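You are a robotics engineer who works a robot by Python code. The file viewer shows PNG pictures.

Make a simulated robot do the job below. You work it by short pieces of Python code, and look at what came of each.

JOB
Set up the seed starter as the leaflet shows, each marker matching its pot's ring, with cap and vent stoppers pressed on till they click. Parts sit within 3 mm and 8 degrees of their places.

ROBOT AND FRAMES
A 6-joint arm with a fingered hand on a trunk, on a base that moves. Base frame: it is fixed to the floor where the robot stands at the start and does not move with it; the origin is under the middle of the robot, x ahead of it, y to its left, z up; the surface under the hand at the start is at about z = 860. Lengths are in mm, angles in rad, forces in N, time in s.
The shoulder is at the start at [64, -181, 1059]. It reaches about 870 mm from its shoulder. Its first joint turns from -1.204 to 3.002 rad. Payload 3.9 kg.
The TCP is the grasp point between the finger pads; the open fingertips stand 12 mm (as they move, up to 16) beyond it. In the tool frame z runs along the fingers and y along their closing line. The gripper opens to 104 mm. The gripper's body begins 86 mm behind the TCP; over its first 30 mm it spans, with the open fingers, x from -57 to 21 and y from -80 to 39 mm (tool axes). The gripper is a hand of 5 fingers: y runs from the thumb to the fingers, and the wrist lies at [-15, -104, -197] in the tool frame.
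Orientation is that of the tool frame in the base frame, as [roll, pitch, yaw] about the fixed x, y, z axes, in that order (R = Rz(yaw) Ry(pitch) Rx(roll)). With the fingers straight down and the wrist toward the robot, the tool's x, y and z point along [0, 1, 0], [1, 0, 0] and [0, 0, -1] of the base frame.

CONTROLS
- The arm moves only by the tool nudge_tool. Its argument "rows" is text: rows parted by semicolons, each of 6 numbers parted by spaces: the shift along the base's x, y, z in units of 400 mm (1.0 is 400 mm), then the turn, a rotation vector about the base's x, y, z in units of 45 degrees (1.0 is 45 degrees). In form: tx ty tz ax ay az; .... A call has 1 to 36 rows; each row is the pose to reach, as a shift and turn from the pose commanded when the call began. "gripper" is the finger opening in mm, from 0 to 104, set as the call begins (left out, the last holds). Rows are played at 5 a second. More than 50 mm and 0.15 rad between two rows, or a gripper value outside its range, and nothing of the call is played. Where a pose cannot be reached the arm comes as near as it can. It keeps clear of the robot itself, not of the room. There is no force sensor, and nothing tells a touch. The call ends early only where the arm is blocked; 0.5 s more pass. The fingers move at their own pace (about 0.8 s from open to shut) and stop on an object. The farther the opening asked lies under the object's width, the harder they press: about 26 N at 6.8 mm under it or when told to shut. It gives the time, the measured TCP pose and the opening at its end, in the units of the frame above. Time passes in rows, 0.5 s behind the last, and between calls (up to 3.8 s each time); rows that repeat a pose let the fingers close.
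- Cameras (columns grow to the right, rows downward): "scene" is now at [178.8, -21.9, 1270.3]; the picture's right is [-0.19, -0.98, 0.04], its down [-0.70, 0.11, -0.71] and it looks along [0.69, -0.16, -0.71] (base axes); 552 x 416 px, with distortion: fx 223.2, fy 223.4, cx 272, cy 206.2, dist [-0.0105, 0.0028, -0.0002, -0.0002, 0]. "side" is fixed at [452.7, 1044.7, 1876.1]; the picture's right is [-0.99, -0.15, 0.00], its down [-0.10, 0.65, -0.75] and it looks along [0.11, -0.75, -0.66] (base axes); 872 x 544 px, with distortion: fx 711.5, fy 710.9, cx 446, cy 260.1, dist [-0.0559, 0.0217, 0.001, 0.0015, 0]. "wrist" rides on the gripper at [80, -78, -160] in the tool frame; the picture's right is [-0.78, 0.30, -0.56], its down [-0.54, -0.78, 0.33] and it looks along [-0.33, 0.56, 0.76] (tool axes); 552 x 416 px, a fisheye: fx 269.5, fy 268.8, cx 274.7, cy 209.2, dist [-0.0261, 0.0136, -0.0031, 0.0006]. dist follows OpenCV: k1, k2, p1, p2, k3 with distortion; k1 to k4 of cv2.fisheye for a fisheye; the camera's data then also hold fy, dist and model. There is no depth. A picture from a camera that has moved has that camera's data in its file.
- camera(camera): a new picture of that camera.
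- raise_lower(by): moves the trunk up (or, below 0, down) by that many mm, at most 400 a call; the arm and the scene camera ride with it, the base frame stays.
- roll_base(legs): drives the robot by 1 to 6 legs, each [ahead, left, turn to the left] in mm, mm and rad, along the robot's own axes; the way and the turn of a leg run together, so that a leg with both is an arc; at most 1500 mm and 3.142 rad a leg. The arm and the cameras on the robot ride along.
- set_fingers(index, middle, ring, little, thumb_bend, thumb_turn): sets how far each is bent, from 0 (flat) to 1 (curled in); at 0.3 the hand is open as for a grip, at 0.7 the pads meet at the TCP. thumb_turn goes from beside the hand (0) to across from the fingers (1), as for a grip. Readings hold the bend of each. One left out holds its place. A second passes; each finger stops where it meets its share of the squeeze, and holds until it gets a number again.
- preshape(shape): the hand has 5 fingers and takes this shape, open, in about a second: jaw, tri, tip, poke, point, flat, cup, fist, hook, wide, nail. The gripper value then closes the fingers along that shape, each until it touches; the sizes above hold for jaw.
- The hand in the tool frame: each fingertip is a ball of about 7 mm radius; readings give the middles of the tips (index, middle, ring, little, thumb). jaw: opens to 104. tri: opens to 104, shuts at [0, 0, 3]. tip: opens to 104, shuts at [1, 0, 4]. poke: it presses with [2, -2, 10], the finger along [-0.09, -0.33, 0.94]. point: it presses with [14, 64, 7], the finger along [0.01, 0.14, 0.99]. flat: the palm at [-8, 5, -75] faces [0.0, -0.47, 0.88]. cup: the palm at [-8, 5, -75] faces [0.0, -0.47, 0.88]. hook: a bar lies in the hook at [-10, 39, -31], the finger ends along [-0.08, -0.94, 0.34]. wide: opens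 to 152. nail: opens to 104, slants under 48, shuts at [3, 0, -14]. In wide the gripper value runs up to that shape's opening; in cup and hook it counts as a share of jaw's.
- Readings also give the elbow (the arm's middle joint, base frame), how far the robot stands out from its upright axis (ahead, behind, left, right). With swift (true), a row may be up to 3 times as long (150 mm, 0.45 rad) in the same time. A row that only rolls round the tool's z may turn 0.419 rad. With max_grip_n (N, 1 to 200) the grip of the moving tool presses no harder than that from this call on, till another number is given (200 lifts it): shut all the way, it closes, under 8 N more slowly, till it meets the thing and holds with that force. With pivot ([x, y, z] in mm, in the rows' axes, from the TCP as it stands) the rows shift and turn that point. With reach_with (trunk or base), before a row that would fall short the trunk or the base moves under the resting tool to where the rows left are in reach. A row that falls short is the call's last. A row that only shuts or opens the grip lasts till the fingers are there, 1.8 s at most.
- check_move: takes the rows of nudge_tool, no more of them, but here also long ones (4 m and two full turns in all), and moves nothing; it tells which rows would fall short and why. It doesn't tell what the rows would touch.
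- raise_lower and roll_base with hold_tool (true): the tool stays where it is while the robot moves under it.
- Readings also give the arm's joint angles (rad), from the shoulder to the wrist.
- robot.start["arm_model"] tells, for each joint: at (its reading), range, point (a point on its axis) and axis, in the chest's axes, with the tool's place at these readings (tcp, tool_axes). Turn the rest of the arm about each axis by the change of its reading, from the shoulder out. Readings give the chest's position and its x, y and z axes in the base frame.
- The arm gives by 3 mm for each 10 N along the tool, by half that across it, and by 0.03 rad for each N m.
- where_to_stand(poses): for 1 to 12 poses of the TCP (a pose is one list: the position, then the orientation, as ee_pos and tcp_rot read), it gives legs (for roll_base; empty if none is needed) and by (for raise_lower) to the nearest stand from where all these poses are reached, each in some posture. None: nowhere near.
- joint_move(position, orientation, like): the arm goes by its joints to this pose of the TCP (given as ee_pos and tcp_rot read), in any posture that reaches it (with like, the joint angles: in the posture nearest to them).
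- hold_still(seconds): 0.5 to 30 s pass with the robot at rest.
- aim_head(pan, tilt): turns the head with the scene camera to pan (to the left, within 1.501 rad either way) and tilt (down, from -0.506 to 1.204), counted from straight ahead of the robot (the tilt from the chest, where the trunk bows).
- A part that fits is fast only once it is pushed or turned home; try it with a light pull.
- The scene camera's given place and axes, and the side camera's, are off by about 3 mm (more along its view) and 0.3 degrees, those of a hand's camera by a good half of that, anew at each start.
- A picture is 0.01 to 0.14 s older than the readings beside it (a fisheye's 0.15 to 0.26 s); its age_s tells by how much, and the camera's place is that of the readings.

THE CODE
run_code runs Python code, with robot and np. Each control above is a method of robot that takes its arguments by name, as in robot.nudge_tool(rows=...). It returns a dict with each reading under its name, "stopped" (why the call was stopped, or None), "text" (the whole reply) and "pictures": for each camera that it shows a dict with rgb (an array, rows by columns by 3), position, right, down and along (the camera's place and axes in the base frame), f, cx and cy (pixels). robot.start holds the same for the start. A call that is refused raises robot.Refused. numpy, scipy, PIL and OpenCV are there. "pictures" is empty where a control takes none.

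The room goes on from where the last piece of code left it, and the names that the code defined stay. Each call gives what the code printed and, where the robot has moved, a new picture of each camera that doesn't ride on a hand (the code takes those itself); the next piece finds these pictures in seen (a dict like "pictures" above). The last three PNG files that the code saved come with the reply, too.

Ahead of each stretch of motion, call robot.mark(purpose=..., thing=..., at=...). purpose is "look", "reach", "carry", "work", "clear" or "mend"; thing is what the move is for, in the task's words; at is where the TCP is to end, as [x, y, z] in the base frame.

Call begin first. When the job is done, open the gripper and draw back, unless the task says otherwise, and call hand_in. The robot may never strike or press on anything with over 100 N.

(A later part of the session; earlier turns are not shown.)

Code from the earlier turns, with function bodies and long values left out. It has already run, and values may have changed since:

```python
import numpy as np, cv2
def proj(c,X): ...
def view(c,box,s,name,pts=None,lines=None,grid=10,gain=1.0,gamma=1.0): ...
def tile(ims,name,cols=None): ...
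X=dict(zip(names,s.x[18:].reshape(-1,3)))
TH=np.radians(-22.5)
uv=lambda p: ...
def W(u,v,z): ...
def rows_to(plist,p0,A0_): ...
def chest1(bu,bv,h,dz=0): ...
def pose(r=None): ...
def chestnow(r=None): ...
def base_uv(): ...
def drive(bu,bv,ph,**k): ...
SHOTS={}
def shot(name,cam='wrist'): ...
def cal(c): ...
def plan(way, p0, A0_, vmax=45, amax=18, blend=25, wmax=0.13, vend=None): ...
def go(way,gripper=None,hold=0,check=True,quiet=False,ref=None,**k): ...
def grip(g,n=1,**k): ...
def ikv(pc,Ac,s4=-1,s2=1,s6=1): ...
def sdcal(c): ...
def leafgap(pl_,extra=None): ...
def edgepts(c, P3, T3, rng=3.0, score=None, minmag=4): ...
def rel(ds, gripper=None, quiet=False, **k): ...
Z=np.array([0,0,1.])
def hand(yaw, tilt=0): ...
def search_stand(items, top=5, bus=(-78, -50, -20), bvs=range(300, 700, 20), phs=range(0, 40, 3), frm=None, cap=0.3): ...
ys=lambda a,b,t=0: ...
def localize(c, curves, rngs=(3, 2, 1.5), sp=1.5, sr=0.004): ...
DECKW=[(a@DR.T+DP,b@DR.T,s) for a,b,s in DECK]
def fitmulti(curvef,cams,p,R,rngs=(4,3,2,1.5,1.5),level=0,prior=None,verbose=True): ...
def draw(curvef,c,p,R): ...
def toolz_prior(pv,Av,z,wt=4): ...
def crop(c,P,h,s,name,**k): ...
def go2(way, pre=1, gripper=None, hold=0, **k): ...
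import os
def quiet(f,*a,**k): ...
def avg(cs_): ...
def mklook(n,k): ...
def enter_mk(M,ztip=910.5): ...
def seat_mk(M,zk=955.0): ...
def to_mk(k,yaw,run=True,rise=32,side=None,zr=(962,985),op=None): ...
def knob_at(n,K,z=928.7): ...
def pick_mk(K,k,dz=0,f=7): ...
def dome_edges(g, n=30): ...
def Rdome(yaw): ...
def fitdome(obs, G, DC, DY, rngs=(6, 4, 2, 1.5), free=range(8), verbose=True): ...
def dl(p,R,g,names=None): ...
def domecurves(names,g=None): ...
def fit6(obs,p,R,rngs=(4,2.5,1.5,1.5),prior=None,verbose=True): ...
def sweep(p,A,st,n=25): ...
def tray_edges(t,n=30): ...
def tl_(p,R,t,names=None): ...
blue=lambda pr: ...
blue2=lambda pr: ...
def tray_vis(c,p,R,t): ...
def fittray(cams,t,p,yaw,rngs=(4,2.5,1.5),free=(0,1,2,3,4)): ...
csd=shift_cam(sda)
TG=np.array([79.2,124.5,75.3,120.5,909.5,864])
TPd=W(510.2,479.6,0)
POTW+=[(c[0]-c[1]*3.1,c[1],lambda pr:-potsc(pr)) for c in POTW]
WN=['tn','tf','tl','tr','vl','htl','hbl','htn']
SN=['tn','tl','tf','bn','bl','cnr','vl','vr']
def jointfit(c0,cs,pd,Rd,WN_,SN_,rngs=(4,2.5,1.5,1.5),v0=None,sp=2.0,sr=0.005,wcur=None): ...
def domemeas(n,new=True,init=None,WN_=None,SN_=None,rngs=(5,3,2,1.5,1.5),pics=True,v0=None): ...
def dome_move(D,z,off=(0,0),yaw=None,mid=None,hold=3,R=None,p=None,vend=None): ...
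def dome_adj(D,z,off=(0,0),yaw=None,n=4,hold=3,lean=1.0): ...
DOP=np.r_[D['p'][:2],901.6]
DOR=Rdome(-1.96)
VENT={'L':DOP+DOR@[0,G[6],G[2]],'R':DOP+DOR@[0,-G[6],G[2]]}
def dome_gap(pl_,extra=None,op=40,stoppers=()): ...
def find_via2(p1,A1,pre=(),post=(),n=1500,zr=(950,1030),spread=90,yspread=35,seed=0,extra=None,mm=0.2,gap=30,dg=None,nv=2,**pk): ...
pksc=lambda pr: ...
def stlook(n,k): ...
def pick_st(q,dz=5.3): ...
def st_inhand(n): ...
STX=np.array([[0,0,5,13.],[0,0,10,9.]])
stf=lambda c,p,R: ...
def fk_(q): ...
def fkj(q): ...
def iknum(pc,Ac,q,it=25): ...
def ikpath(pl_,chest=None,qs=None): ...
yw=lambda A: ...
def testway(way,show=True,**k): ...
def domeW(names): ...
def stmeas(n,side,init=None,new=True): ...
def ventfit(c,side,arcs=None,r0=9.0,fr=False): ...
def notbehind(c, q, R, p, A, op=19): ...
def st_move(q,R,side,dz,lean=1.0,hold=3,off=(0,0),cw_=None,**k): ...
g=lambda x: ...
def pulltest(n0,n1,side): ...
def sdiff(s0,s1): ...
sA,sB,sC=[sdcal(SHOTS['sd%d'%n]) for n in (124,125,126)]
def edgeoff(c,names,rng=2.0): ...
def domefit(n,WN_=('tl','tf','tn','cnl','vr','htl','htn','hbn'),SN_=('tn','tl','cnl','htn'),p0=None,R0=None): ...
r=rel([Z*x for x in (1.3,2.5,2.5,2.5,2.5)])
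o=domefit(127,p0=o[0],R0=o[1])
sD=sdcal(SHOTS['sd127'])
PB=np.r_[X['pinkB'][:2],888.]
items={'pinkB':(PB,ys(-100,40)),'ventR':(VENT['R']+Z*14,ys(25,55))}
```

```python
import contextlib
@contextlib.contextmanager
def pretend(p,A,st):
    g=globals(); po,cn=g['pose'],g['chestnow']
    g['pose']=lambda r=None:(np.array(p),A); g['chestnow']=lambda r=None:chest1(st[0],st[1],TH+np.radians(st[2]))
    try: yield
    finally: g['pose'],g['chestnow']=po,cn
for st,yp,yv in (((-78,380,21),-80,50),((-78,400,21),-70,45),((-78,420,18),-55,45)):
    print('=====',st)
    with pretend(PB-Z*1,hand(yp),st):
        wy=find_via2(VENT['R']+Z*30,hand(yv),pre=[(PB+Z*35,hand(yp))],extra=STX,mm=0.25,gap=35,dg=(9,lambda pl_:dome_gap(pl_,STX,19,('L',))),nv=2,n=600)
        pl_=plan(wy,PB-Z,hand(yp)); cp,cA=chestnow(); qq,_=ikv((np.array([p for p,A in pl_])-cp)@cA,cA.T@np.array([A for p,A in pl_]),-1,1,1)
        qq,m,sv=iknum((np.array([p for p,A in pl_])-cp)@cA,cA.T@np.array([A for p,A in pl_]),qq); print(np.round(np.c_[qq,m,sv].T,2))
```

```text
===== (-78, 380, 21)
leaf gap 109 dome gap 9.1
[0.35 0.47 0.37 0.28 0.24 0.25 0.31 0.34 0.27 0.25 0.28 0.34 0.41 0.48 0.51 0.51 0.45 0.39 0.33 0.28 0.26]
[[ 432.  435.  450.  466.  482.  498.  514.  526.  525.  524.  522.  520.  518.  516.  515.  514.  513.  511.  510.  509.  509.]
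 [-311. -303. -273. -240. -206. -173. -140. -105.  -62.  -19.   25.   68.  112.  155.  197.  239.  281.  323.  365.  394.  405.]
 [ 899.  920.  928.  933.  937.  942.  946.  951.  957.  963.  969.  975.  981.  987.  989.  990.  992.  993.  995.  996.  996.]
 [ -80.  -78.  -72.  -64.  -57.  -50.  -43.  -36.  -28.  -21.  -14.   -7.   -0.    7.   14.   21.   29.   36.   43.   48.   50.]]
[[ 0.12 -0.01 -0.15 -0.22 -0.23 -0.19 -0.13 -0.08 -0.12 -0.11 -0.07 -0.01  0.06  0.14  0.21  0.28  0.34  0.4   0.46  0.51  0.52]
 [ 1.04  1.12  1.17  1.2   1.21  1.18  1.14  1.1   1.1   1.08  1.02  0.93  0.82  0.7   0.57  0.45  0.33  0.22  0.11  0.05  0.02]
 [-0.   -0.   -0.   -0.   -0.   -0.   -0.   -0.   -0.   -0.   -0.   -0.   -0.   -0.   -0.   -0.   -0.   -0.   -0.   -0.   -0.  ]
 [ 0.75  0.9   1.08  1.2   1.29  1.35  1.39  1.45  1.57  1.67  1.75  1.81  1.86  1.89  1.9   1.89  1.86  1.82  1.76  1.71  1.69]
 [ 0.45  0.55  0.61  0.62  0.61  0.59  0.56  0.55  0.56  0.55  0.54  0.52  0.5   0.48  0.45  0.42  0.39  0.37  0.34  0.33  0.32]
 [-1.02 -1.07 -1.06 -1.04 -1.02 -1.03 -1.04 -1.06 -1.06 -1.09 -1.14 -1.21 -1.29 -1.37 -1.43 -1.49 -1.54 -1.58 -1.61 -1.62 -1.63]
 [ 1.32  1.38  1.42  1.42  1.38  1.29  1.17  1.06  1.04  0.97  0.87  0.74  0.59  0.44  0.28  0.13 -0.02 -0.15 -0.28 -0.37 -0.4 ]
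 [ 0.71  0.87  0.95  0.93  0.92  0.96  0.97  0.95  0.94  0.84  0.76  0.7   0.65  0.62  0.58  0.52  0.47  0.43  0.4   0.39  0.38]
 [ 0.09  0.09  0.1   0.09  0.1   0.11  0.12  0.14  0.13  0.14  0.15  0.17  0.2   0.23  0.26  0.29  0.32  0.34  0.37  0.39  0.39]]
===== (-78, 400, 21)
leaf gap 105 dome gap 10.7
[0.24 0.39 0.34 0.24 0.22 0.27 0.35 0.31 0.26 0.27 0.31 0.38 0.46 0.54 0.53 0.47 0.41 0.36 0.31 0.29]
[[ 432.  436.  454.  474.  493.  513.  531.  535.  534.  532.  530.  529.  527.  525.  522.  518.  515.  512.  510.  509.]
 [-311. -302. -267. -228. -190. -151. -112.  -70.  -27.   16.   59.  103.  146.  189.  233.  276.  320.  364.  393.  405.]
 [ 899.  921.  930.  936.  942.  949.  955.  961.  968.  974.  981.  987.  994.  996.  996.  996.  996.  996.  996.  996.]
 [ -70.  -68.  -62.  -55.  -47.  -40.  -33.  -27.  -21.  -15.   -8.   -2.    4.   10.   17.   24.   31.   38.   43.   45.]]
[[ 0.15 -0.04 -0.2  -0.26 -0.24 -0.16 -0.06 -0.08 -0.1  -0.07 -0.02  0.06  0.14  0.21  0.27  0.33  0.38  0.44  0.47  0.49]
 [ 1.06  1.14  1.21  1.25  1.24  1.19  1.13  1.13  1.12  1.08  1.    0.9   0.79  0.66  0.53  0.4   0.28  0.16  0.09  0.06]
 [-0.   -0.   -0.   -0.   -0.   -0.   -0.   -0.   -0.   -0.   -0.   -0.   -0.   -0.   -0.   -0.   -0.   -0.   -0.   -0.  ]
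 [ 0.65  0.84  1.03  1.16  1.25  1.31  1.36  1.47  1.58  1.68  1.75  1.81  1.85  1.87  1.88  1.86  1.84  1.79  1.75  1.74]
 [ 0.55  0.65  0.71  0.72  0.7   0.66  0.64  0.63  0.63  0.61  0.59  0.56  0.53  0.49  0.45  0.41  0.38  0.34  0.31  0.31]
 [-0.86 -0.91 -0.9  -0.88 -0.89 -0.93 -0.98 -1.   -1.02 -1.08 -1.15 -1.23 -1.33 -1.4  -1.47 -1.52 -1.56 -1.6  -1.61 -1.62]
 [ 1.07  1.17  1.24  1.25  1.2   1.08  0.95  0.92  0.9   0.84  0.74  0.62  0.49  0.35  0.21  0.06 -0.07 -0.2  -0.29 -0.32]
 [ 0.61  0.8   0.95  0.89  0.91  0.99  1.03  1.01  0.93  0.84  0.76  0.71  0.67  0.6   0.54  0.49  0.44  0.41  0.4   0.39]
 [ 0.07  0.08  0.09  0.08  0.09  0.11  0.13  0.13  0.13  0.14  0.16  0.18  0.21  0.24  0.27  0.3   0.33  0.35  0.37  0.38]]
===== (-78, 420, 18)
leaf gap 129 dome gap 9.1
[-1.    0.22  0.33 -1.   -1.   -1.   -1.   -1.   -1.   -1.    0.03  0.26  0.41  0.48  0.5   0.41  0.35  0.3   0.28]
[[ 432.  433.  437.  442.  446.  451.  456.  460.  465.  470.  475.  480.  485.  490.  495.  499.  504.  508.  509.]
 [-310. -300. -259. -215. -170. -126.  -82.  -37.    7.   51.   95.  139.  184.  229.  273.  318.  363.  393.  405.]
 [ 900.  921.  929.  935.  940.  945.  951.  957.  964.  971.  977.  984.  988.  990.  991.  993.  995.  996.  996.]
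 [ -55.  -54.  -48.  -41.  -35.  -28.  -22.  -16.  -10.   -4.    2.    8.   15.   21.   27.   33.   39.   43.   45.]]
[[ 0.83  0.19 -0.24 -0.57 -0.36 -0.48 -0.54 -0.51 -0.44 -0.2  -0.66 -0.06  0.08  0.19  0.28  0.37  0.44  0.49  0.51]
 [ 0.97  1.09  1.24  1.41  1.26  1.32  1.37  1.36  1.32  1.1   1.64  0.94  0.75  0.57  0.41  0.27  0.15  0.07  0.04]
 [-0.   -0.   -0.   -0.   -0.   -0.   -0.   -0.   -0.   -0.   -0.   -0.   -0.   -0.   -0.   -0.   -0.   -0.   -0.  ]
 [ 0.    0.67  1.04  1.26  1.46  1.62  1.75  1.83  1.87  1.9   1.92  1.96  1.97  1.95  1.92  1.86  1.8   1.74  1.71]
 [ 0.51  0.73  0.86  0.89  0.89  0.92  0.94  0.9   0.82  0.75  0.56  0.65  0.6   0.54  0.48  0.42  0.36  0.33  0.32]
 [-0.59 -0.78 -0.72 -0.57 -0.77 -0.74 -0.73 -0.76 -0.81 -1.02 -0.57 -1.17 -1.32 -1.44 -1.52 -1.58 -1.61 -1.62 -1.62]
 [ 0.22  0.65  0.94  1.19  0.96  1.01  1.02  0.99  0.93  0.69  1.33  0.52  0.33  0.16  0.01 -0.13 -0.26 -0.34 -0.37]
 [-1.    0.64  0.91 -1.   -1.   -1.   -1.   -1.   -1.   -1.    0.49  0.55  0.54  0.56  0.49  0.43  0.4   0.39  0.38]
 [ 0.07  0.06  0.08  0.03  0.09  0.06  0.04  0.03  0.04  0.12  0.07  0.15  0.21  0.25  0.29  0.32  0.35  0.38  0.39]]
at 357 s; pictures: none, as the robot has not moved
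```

```python
robot.mark(purpose='work',thing='first vent stopper',at=[float(x) for x in VENT['L']+Z*15])
d=W(-0.6,0,0)
r=rel([d*.4-Z*1.8,d*.8-Z*3.6,d-Z*4.6,d-Z*4.6])
p,A=pose(); STB=(-76,378,21)
p2=np.r_[p[:2],1030.]+W(4,-8,0); A2=hand(38)
pl_=plan([(p+Z*25,A),(p2,A2)],p,A); sw=sweep(p2,A2,STB)
print('sweep leaf',leafgap(sw),'dome',dome_gap(sw,None,42,('L',)),uv(sw[-1][0]))
robot.mark(purpose='clear',thing='first vent stopper',at=[float(x) for x in p2])
r=go2([(p+Z*25,A),(p2,A2)],pre=1,gripper=42,hold=2,amax=14)
w=shot('w128'); SHOTS['sd128']=avg([shot('sd128','side') for _ in range(3)])
q,R,cw,cs=stmeas(128,'L',init=list(A2.T@(VENT['L']+Z*13-pose()[0])),new=False)
o=domefit(128,WN_=('tl','tf','tn','tr','cnl','vr','htl','htn','hbn'),SN_=('tn','tl','tf','cnl','htn'))
```

```text
t 358.1 moved uv [-0.7 -1.7] dz -4.6 z 981.2 grip 19.5 None
sweep leaf 133.40496157064695 dome 30.17469887089208 [507.81 240.52]
t 360.4 rows 7 tcp [ 687.5  307.7 1032.6] err [1.57 2.02 2.6 ] rot err mrad [ 2.62 -1.97 -1.32] grip 43.1 stopped None
localize shift [-4.56  0.38 -1.37] mrad [12.07  8.18 -8.74] inl 412 / 567
tool by vision - reading [-1.85 -0.74] 0.1
inl [197] top uv [513.74 553.59] z 980.1 lean [-1.9  -1.15] in tool [ 6.77  2.06 52.62] | plug end - vent [ 0.07 -0.49] -4.3
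128 centre [2.23 0.28] 901.5 lean [-0.74  0.01] yaw -2.06 vent L [514.57 554.55] 966.2
at 360 s; pictures: scene, side, a.png
```

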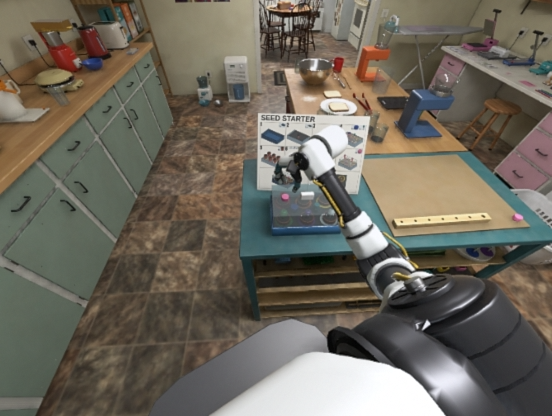

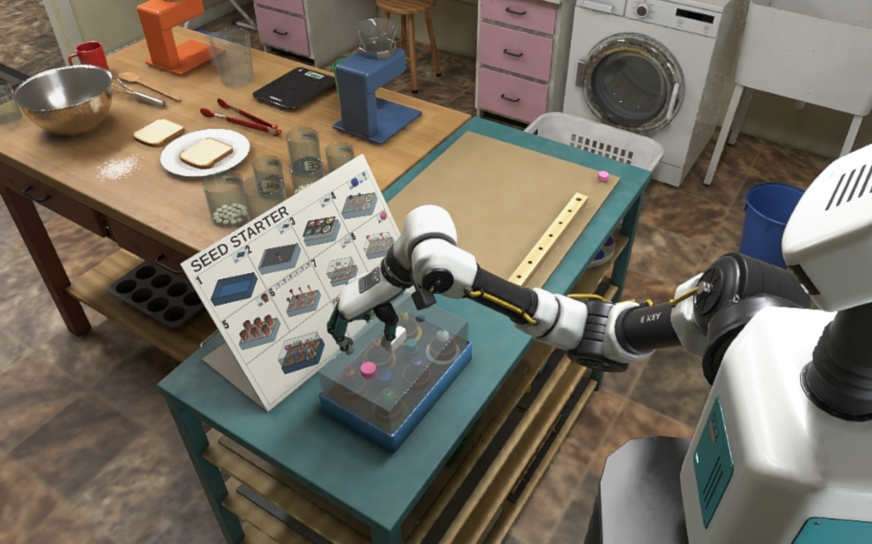

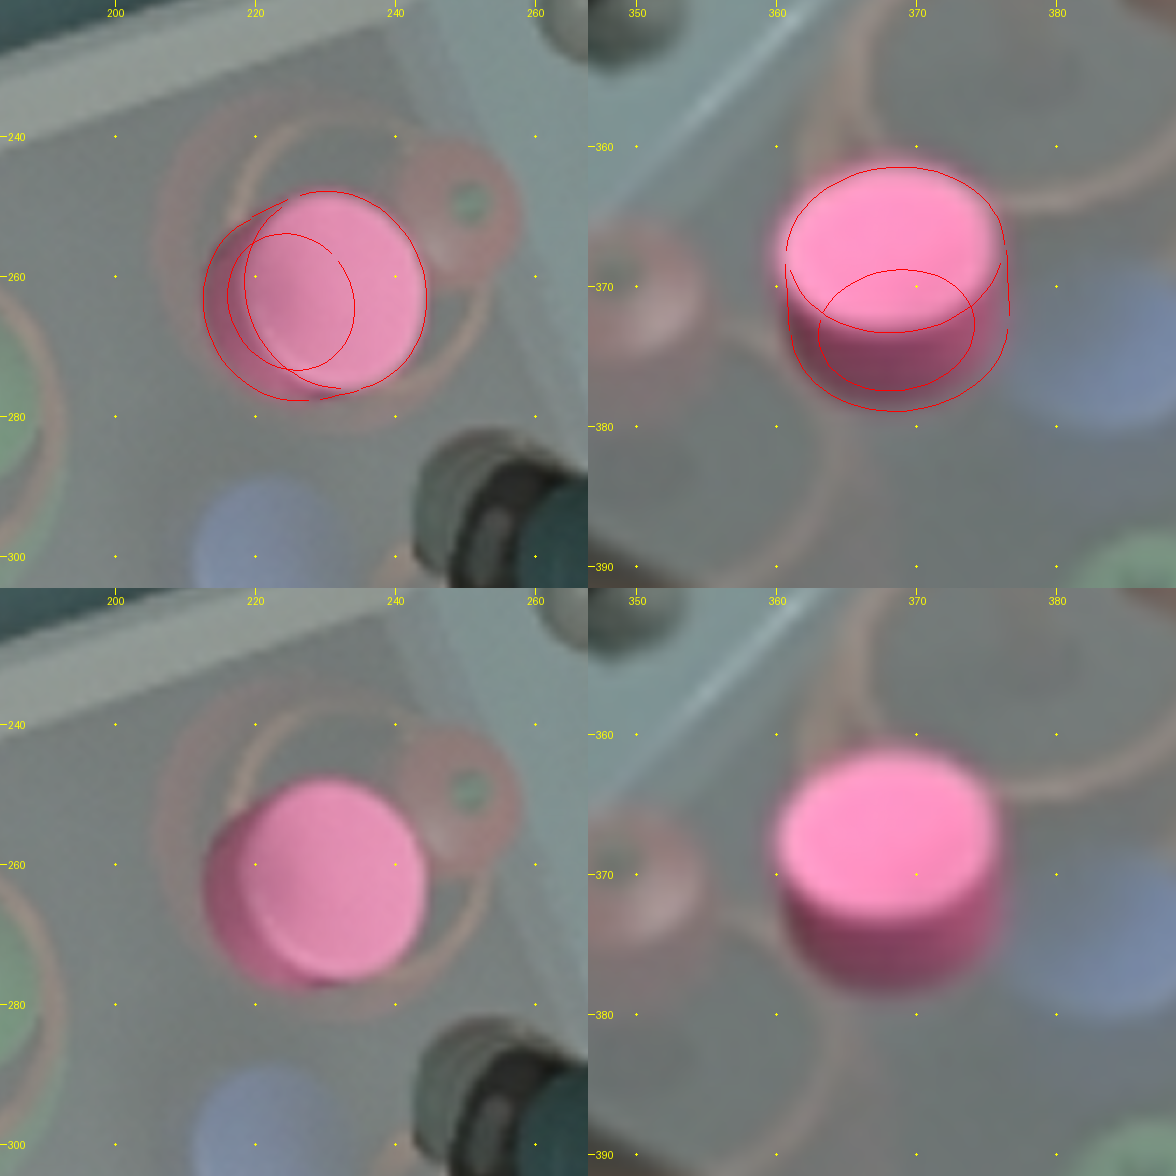

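```python
def sidecam(n):
    s_=sdcal(SHOTS['sd%d'%n]); s_['position']=csd['position']; return s_
def st_edges(c,top):
    o=[]
    for Pm,Dm,sc_ in stf(c,top,np.eye(3)):
        e,ok,nn=edgepts(c,Pm+top,Dm,1.7,sc_,minmag=2.5); d=((e-proj(c,Pm+top))*nn).sum(1); n=len(d); s=slice(n//3,2*n//3)
        o.append(round(float(np.median(d[s][ok[s]])),2) if ok[s].any() else None)
    return o
top=VENT['L']+Z*13.8
for n in (118,119,123,124,125,126,127,128):
    c=sidecam(n); print(n,'stopper far-top, near-top, bottom, sides',st_edges(c,top),'dome',edgeoff(c,['tn','tl']))
tile([view(sidecam(128),(305,295,485,460),4,'t.png',grid=50),view(sdiff(sidecam(124),sidecam(128)),(305,295,485,460),4,'t.png',grid=50)],'b.png',cols=2); os.remove('t.png')
view(cw,(30,100,400,416),3,'a.png',grid=50,gamma=.8,lines=[c_[0] for c_ in domeW(['tl','tr','tf','tn','vr','bn','bl'])])
```

```text
118 stopper far-top, near-top, bottom, sides [0.48, -0.3, -0.85, -0.63, -1.4] dome {'tn': [0.27, 0.27, 0.09], 'tl': [0.33, 0.24, -0.13]}
119 stopper far-top, near-top, bottom, sides [0.27, -0.06, -0.59, -0.87, -0.96] dome {'tn': [0.3, 0.14, -0.0], 'tl': [0.48, 0.35, -0.03]}
123 stopper far-top, near-top, bottom, sides [0.77, -0.71, -1.16, -1.41, -0.92] dome {'tn': [0.23, 0.22, -0.11], 'tl': [0.45, 0.35, -0.04]}
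124 stopper far-top, near-top, bottom, sides [0.77, -0.83, -1.11, -0.71, -0.72] dome {'tn': [0.16, 0.25, -0.08], 'tl': [0.45, 0.36, -0.02]}
125 stopper far-top, near-top, bottom, sides [-0.1, 0.14, -0.2, -1.55, -1.19] dome {'tn': [0.23, 0.21, -0.03], 'tl': [1.13, 1.02, 0.57]}
126 stopper far-top, near-top, bottom, sides [0.87, -1.06, -1.39, -1.57, None] dome {'tn': [-0.77, -0.92, -1.2], 'tl': [0.02, 0.14, 0.0]}
127 stopper far-top, near-top, bottom, sides [1.51, None, None, -1.43, None] dome {'tn': [-0.94, -1.45, -1.62], 'tl': [-0.79, -0.65, -0.76]}
128 stopper far-top, near-top, bottom, sides [0.42, -0.42, -0.77, -0.2, -0.36] dome {'tn': [0.27, 0.15, 0.11], 'tl': [0.33, 0.28, -0.16]}
at 360 s; pictures: b.png, a.png
```

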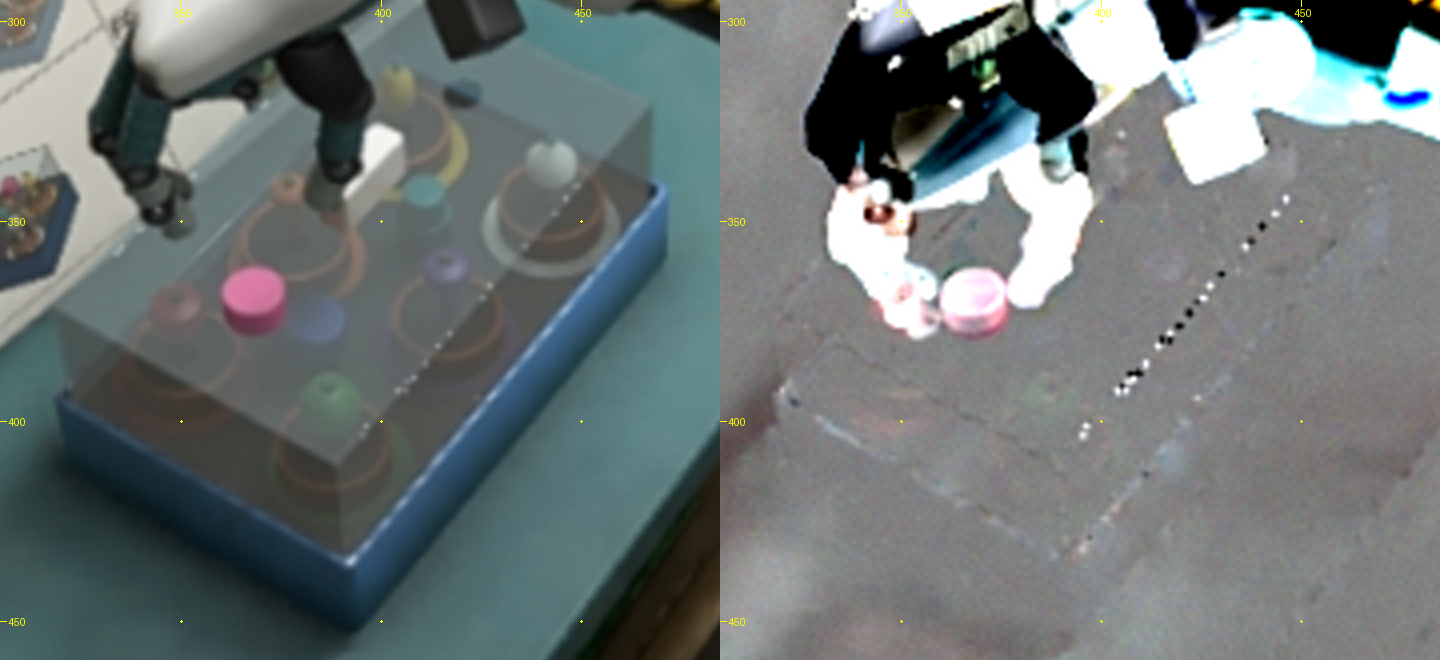

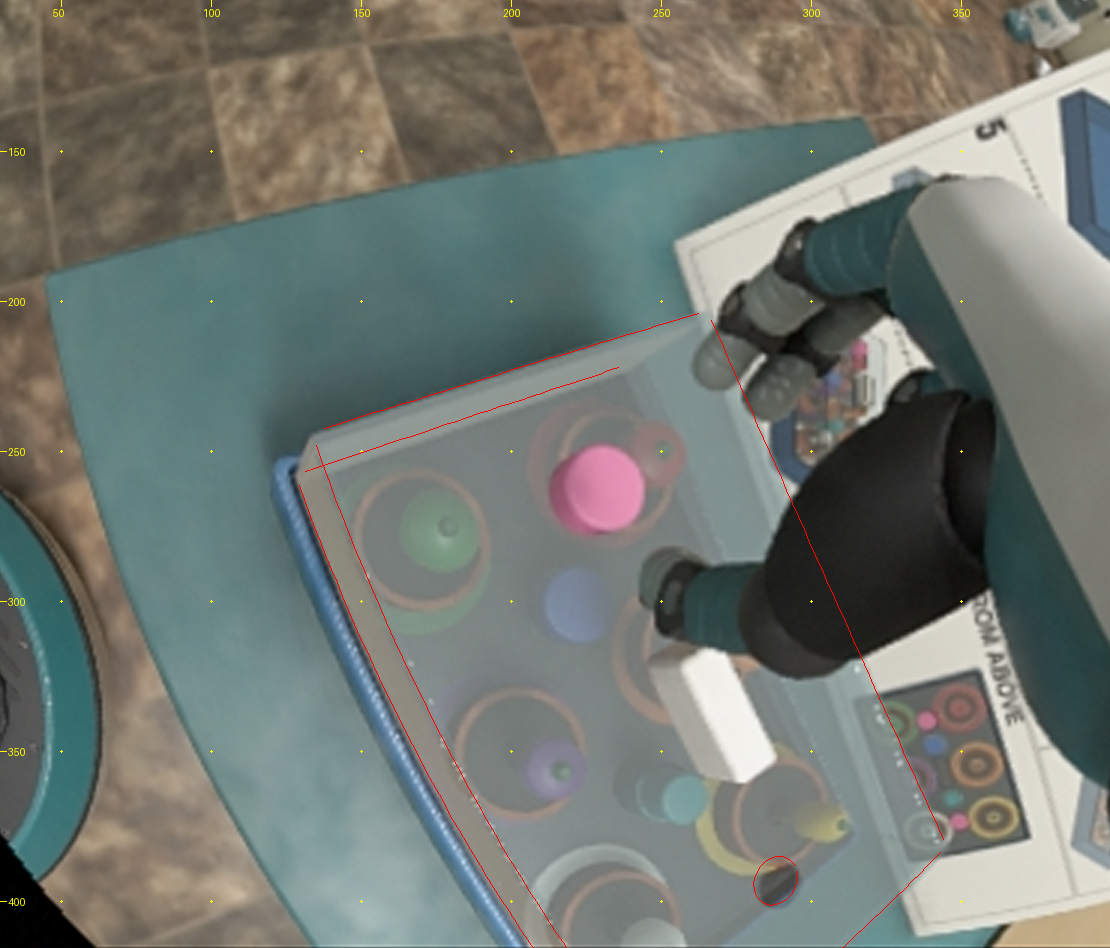

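```python
DOP_old,DOR_old=DOP.copy(),DOR.copy()
robot.mark(purpose='reach',thing='second vent stopper',at=[float(x) for x in PB+Z*22])
r=drive(*STB)
p,A=pose(); print(uv(p),p[2],yw(A))
sc=shot('sc129','scene'); sd=sdcal(shot('sd129','side'))
AB=hand(-80); pB=PB+Z*22
way=find_via2(pB,AB,post=[],mm=0.25,gap=35,dg=(15,lambda pl_:dome_gap(pl_,None,42,('L',))),nv=2,n=900)
pl_=testway(way)
crop(sd,PB,45,10,'a.png',grid=10,lines=draw(stf,sd,PB,np.eye(3)))
```

```text
leg [-105.72 -247.97   -0.06] -> base [-70.09 375.13  20.61] None
[509.28 233.57] 1032.0 34.371301782079804
leaf gap 127 dome gap 126.3
[0.52 0.51 0.43 0.35 0.29 0.25 0.27 0.29 0.26 0.26 0.28 0.29 0.25 0.25 0.32 0.43 0.5  0.45]
[[ 511.  515.  522.  528.  534.  540.  546.  548.  543.  537.  532.  524.  506.  487.  468.  450.  437.  432.]
 [ 221.  192.  148.  104.   60.   16.  -28.  -61.  -80.  -99. -117. -140. -173. -208. -242. -277. -301. -311.]
 [1030. 1025. 1018. 1011. 1004.  997.  990.  984.  980.  977.  973.  968.  957.  945.  933.  921.  913.  910.]
 [  32.   28.   21.   14.    7.    0.   -6.  -14.  -21.  -28.  -36.  -43.  -51.  -58.  -65.  -73.  -78.  -80.]]
[[ 511.03  221.3  1030.01   32.45    0.31    0.61    0.      1.94    0.7    -1.52    0.04    0.49    0.24]
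 [ 515.28  191.51 1025.19   27.8     0.25    0.71    0.      1.93    0.73   -1.44    0.12    0.57    0.22]
 [ 521.52  147.69 1018.1    20.95    0.17    0.85    0.      1.9     0.76   -1.32    0.25    0.62    0.19]
 [ 527.76  103.88 1011.01   14.1     0.09    0.97    0.      1.85    0.78   -1.2     0.37    0.66    0.16]
 [ 534.01   60.06 1003.92    7.26    0.02    1.06    0.      1.79    0.8    -1.1     0.48    0.73    0.14]
 [ 540.25   16.24  996.82    0.41   -0.03    1.13    0.      1.7     0.8    -1.03    0.56    0.81    0.12]
 [ 546.5   -27.57  989.73   -6.44   -0.04    1.15    0.      1.6     0.8    -0.99    0.61    0.91    0.12]
 [ 547.82  -60.77  984.11  -13.53   -0.04    1.15    0.      1.53    0.76   -0.98    0.69    0.98    0.12]
 [ 542.56  -79.8   980.43  -20.94   -0.77    1.76    0.      1.53    0.81   -0.47    1.5     0.38    0.11]
 [ 537.21  -98.62  976.79  -28.36   -0.78    1.75    0.      1.52    0.81   -0.53    1.6     0.37    0.12]
 [ 531.86 -117.44  973.15  -35.78   -0.06    1.15    0.      1.46    0.6    -1.08    1.05    0.93    0.12]
 [ 523.71 -139.56  967.81  -43.2    -0.07    1.14    0.      1.41    0.57   -1.11    1.15    0.9     0.12]
 [ 506.02 -172.98  956.7   -50.62   -0.87    1.74    0.      1.42    0.87   -0.64    1.85    0.28    0.11]
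 [ 487.22 -207.71  944.9   -58.04   -0.18    1.2     0.      1.3     0.6    -1.07    1.37    0.94    0.1 ]
 [ 468.41 -242.44  933.11  -65.46   -1.05    1.77    0.      1.27    1.03   -0.58    1.99    0.1     0.11]
 [ 449.61 -277.17  921.32  -72.88   -0.11    1.14    0.      1.06    0.57   -1.08    1.42    0.93    0.1 ]
 [ 436.82 -300.79  913.3   -77.92   -1.38    1.9     0.      1.07    1.44   -0.43    2.01   -0.23    0.08]
 [ 431.56 -310.51  910.    -80.      0.03    1.08    0.      0.87    0.51   -1.07    1.38    0.83    0.1 ]]
every row is in reach
leaf 127 dome 132.1
at 364 s; pictures: scene, side, a.png
```

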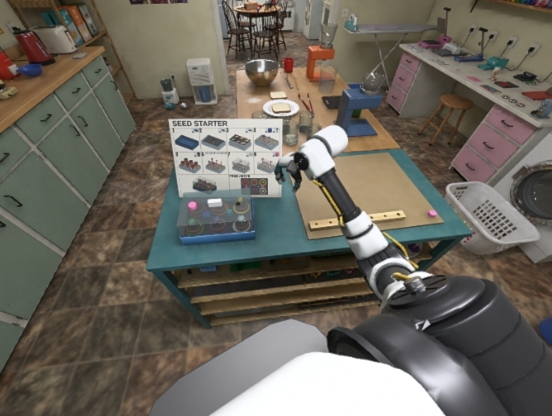

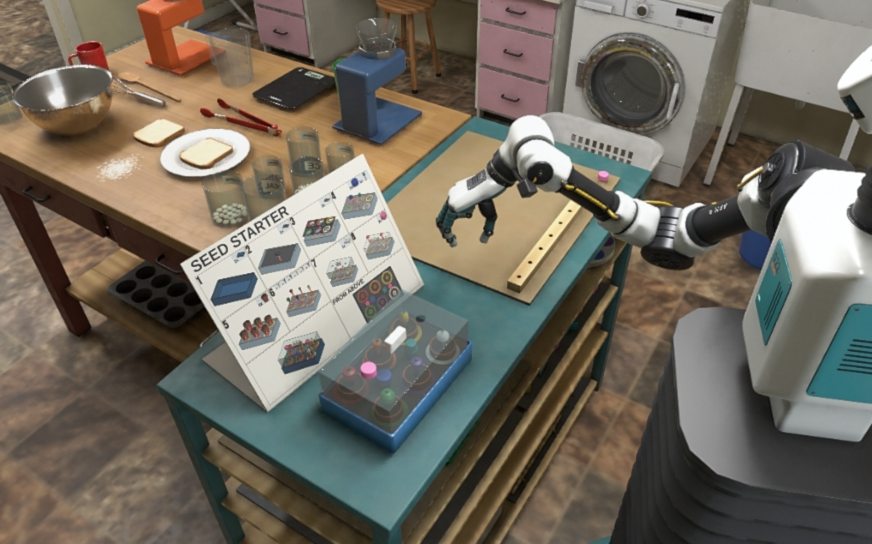

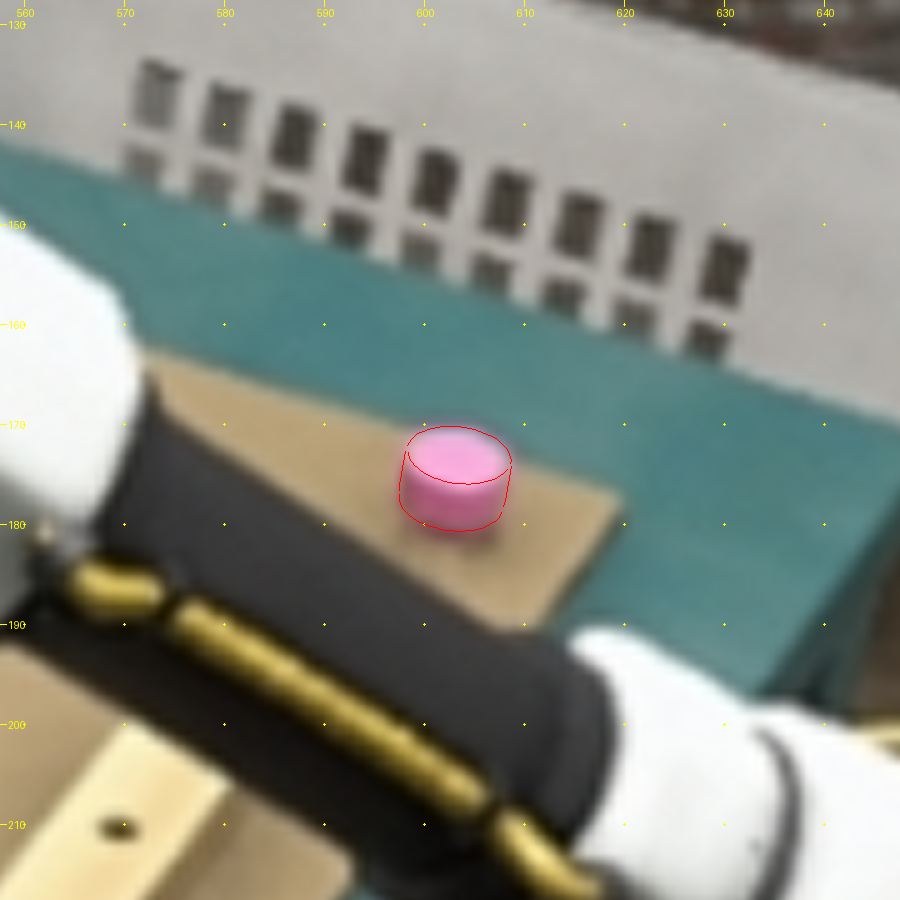

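```python
r=go(way,hold=3,gripper=38)
print(r['joint angles'])
qB=stlook(130,'pinkB')
```

```text
t 368.7 rows 21 tcp [ 280.1 -449.4  909.9] err [ 0.22  2.62 -0.1 ] rot err mrad [-0.14  2.08 -2.83] grip 37.0 stopped None
[-0.061, 1.119, 0.0, 0.951, 0.548, -1.089, 1.45]
uv [ 431.36 -309.41] z 888.0 lean (u,v) deg [0.02 0.02] inl 110 / 125
in tool [ 0.4   1.48 21.89] prior [ 431.56 -310.51]
at 369 s; pictures: scene, side, a.png
```

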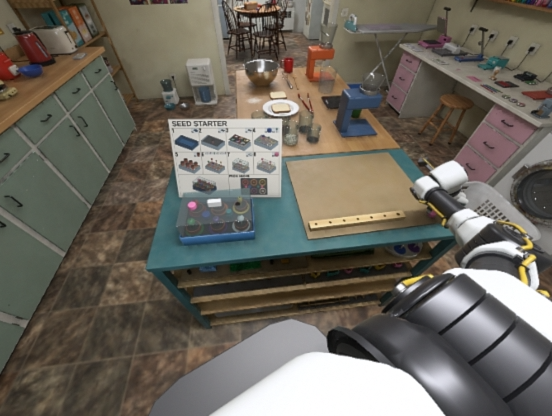

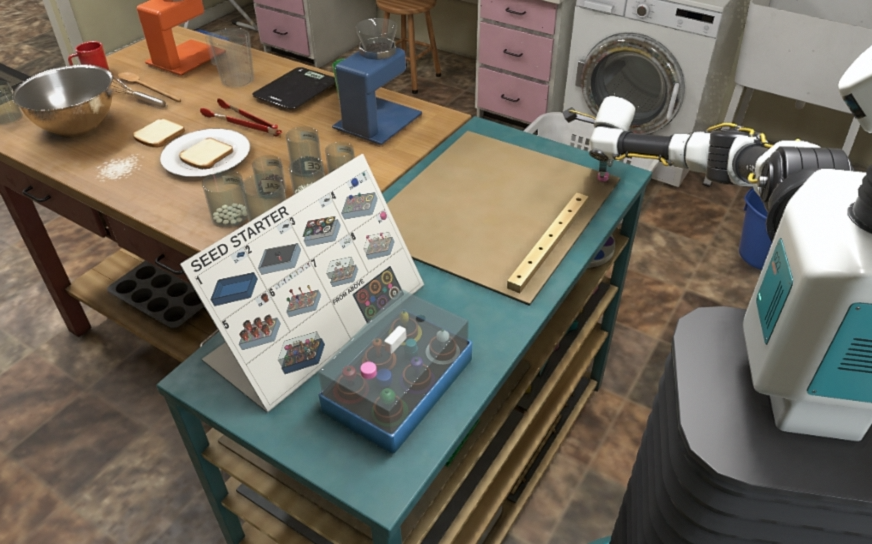

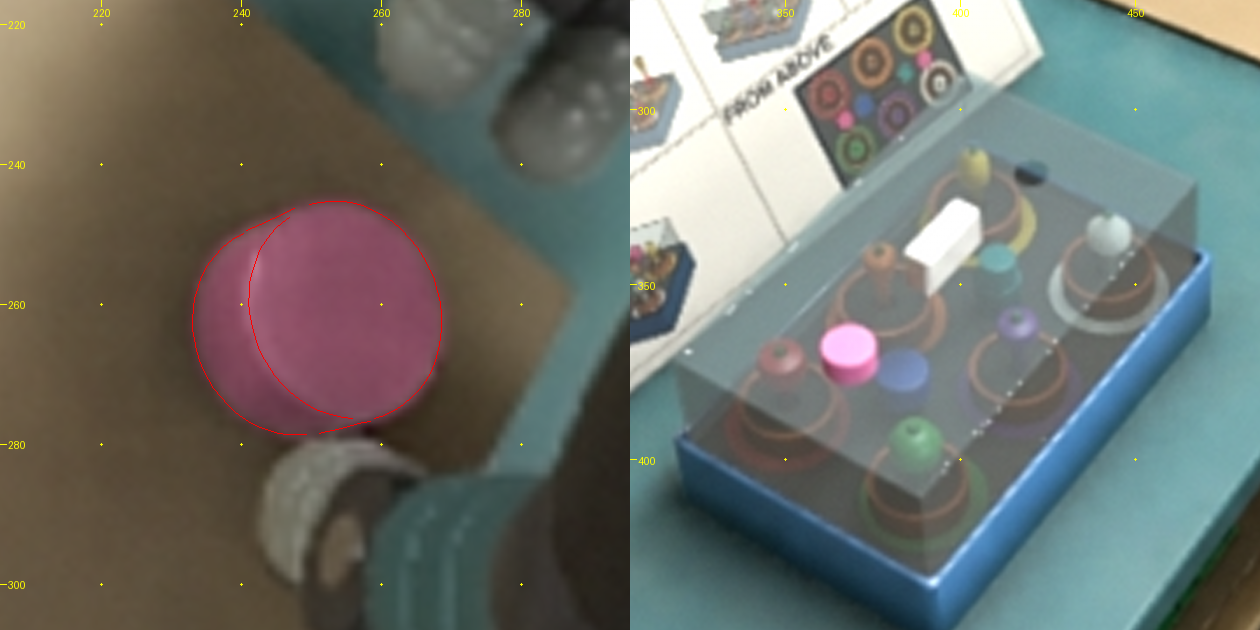

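```python
p,A=pose(); tgt=np.r_[qB[:2],888.]-A@np.array([-1.3,0.9,1.4])
robot.mark(purpose='reach',thing='second vent stopper',at=[float(x) for x in tgt])
r=go([(tgt+Z*10,A),(tgt,A)],amax=9,blend=5,hold=3)
w=shot('w131'); cw=cal(w); p,A=pose(); sd=sdcal(avg([shot('sd131','side') for _ in range(3)]))
q,Rq=fitmulti(stf,[cw],np.r_[qB[:2],888.],np.eye(3),level=300,prior=lambda p,R:np.tile([(p[2]-888)*.5],20)); print('in tool (z fixed)',A.T@(q-p))
q2,Rq=fitmulti(stf,[cw],q,np.eye(3),level=300,rngs=(1.5,1.5)); print('in tool (free)',A.T@(q2-p))
c124=cal(SHOTS['w124']); p4,A4=pose(SHOTS['w124']['state']); q4,R4=fitmulti(stf,[c124],p4+A4@[-2.3,1,2.9],np.eye(3),level=300,rngs=(2.5,1.5,1.5)); print('124 in tool (free)',A4.T@(q4-p4))
tile([view(cw,(230,210,310,300),7,'t.png',grid=20,gamma=.75,lines=draw(stf,cw,q,Rq)),view(c124,(230,210,310,300),7,'t.png',grid=20,gamma=.75),crop(sd,q,22,14,'t.png',grid=10,gain=1.2)],'a.png',cols=3); os.remove('t.png')
```

```text
t 370.0 rows 6 tcp [ 283.  -451.1  889. ] err [ 1.41 -0.76 -0.4 ] rot err mrad [0.44 1.95 1.  ] grip 37.0 stopped None
uv [ 432.77 -308.92] z 887.8 lean (u,v) deg [0.02 0.02] inl 101 / 125
in tool (z fixed) [-1.38  0.22  1.2 ]
uv [ 431.89 -310.18] z 885.6 lean (u,v) deg [0.01 0.02] inl 83 / 104
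in tool (free) [-2.45  1.31  3.43]
uv [516.87 554.1 ] z 980.4 lean (u,v) deg [-0.02 -0.  ] inl 92 / 102
124 in tool (free) [-1.63  2.59  3.29]
at 370 s; pictures: scene, side, a.png
```

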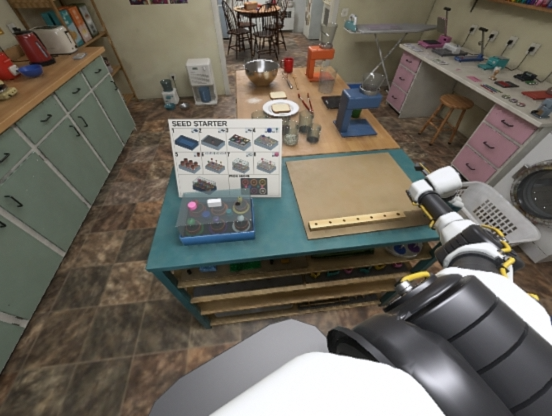

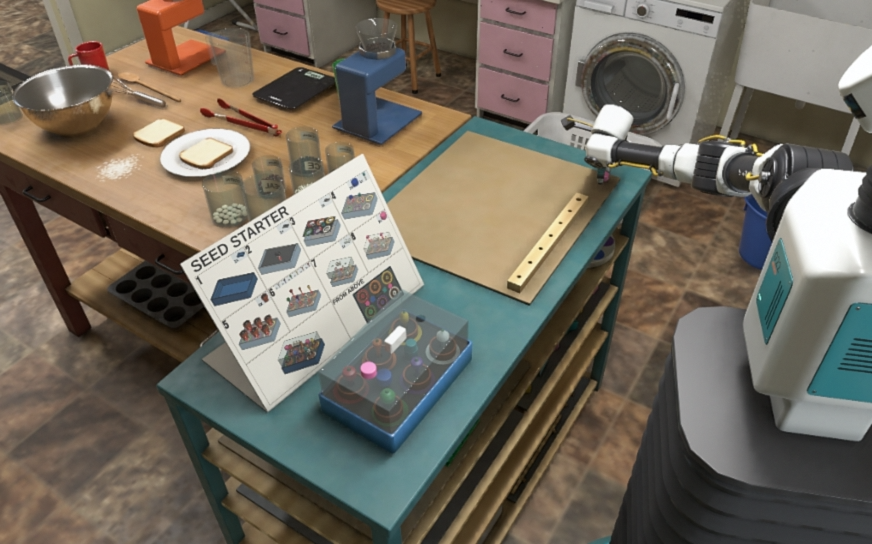

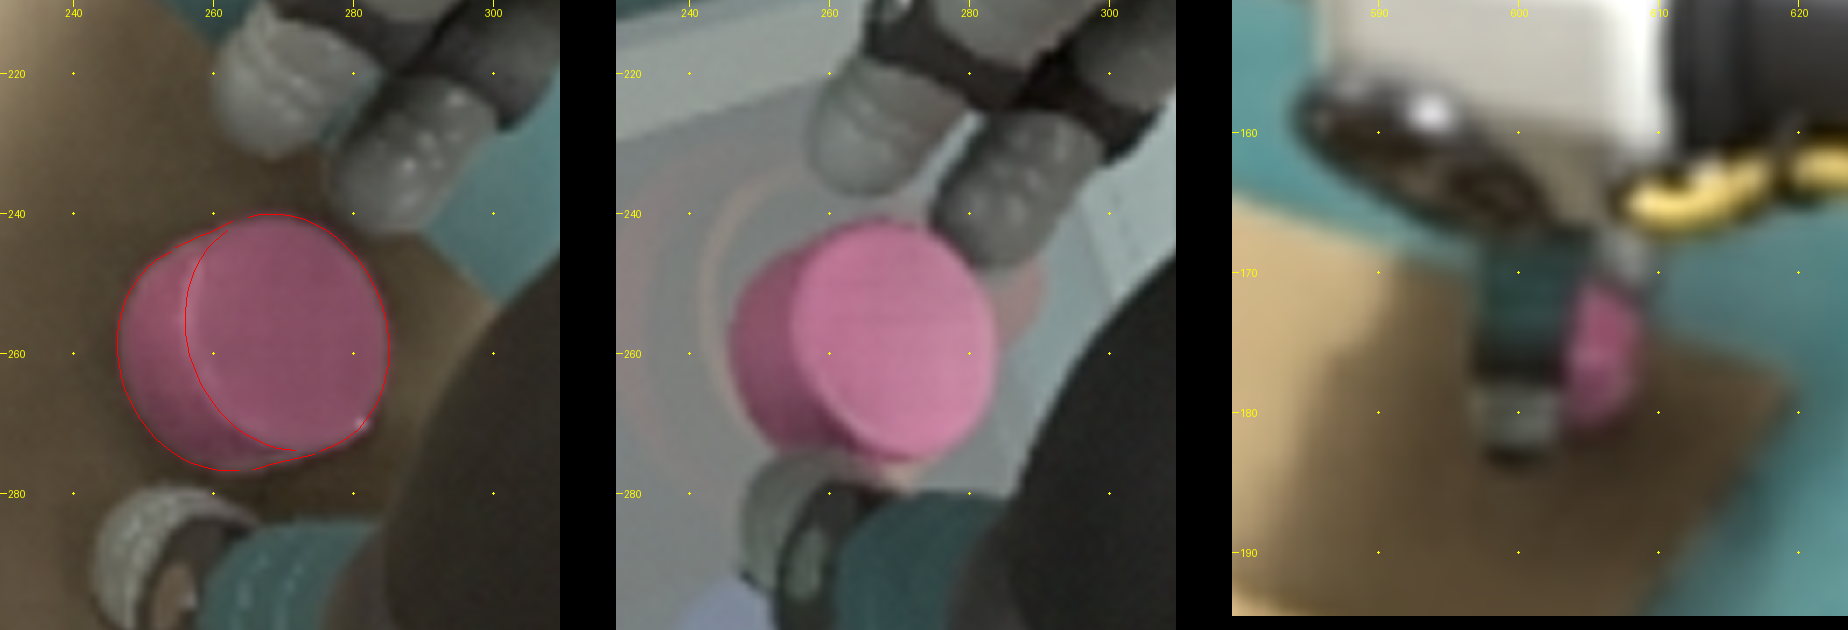

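```python
r=grip(10,max_grip_n=10,n=3)
w=shot('w132'); cw=cal(w); p,A=pose()
q,Rq=fitmulti(stf,[cw],p+A@[-2.4,1.3,3.2],np.eye(3),prior=toolz_prior(p,A,3.0,wt=2),rngs=(3,2,1.5,1.5)); print('in tool',A.T@(q-p))
tile([view(cw,(230,210,310,300),7,'t.png',grid=20,gamma=.75,lines=draw(stf,cw,q,Rq)),view(cw,(230,210,310,300),7,'t.png',grid=20,gamma=.75),view(SHOTS['w126'],(230,210,310,300),7,'t.png',grid=20,gamma=.75)],'a.png',cols=3); os.remove('t.png')
```

```text
t 371.4 grip 16.0 tcp [283.0, -451.3, 889.1] tips [[8.5, 15.9, 3.7], [-9.3, 16.7, 5.6], [-24.6, -7.1, -59.7], [-34.6, -7.8, -66.2], [1.2, -17.9, 3.6]] None
uv [ 432.94 -310.27] z 886.1 lean (u,v) deg [ 2.75 -4.46] inl 66 / 90
in tool [-1.47  1.39  3.05]
at 371 s; pictures: scene, side, a.png
```

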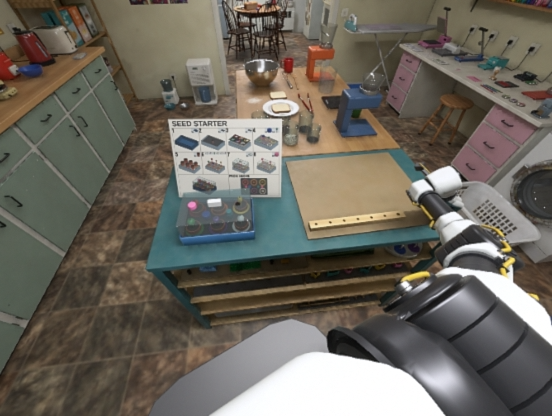

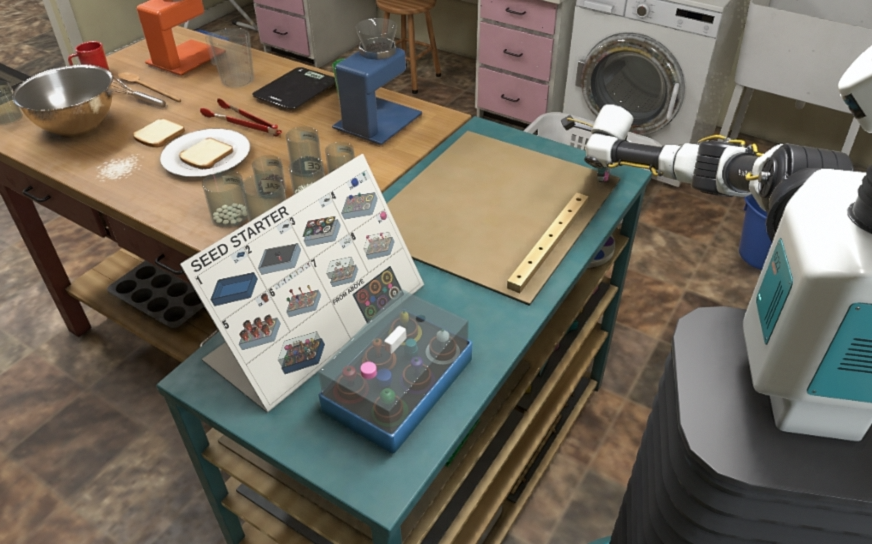

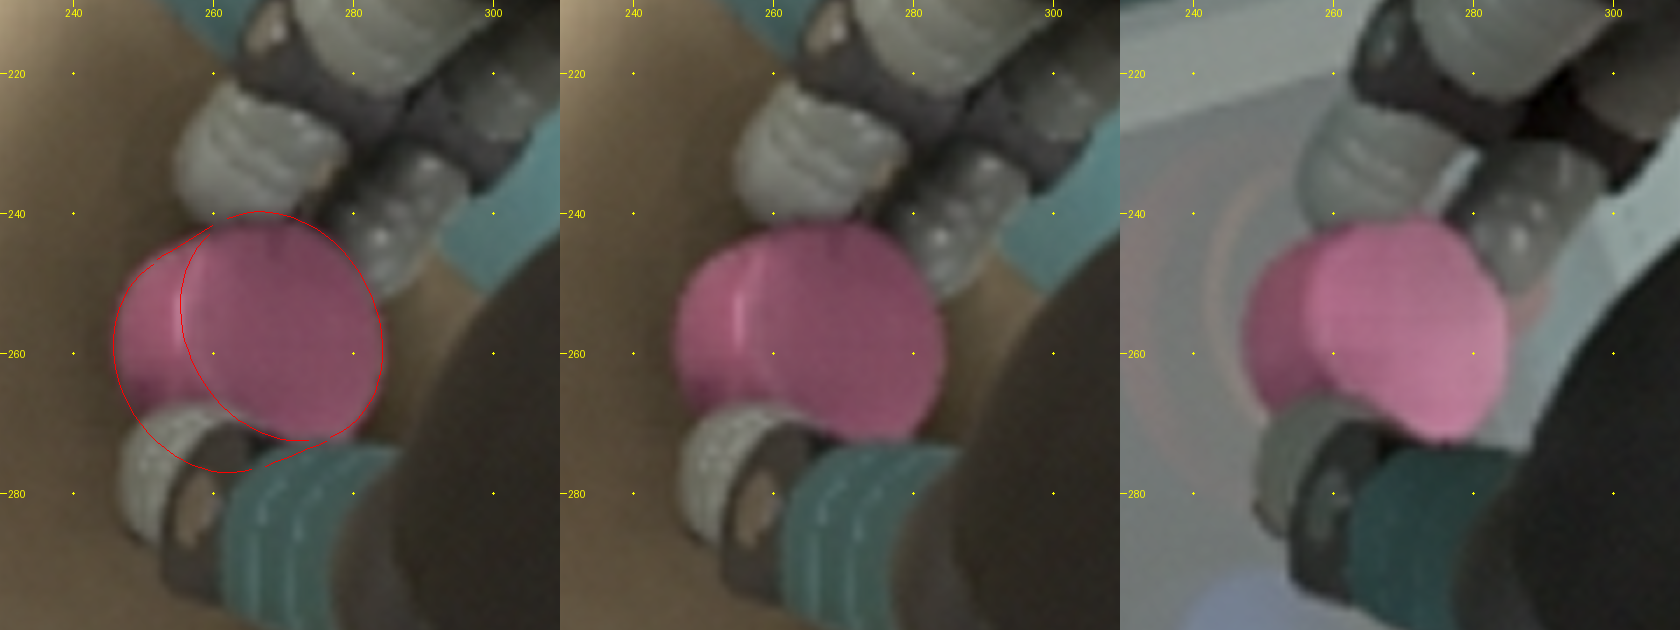

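```python
print(STX.min(0),STX.max(0))
STX2=STX+np.array([0,0,4.5,0])
p,A=pose(); AR=hand(48); pR=VENT['R']+Z*(18.1+10)-AR@np.array([-2.3,1.6,3.0])
way=find_via2(pR,AR,pre=[(p+Z*35,A)],extra=STX2,mm=0.25,gap=35,dg=(14,lambda pl_:dome_gap(pl_[:-1],STX2,19,('L',))),nv=2,n=1200)
pa,Aa=pose(); pl_=plan(way,pa,Aa); print(robot.check_move(rows=rows_to(pl_,pa,Aa))['text'].split('\n')[0])
print([float(round(dome_gap(pl_[i:i+2],STX2,19,('L',)),1)) for i in range(len(pl_)-1)])
```

```text
[0. 0. 5. 9.] [ 0.  0. 10. 13.]
leaf gap 116 dome gap 13.0
[0.41 0.49 0.33 0.25 0.23 0.28 0.37 0.41 0.39 0.4  0.44 0.49 0.41 0.32 0.25 0.25 0.26 0.27 0.28 0.25 0.22]
[[ 434.  438.  455.  473.  490.  508.  526.  538.  542.  545.  548.  551.  554.  557.  559.  551.  540.  529.  517.  509.  506.]
 [-309. -299. -263. -223. -183. -144. -104.  -64.  -24.   17.   57.   98.  139.  179.  219.  258.  295.  332.  370.  395.  406.]
 [ 901.  923.  933.  940.  947.  955.  962.  973.  989. 1006. 1023. 1040. 1056. 1073. 1088. 1077. 1057. 1037. 1017. 1003.  997.]
 [ -80.  -78.  -72.  -64.  -57.  -50.  -43.  -36.  -29.  -22.  -15.   -8.   -2.    5.   12.   19.   27.   34.   41.   46.   48.]]
every row is in reach
[610.6, 573.9, 535.2, 497.2, 459.8, 423.1, 387.4, 353.4, 319.2, 286.0, 250.0, 216.1, 186.2, 161.2, 126.2, 87.0, 50.9, 26.7, 13.0, 7.3]
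at 371 s; pictures: scene, side
```

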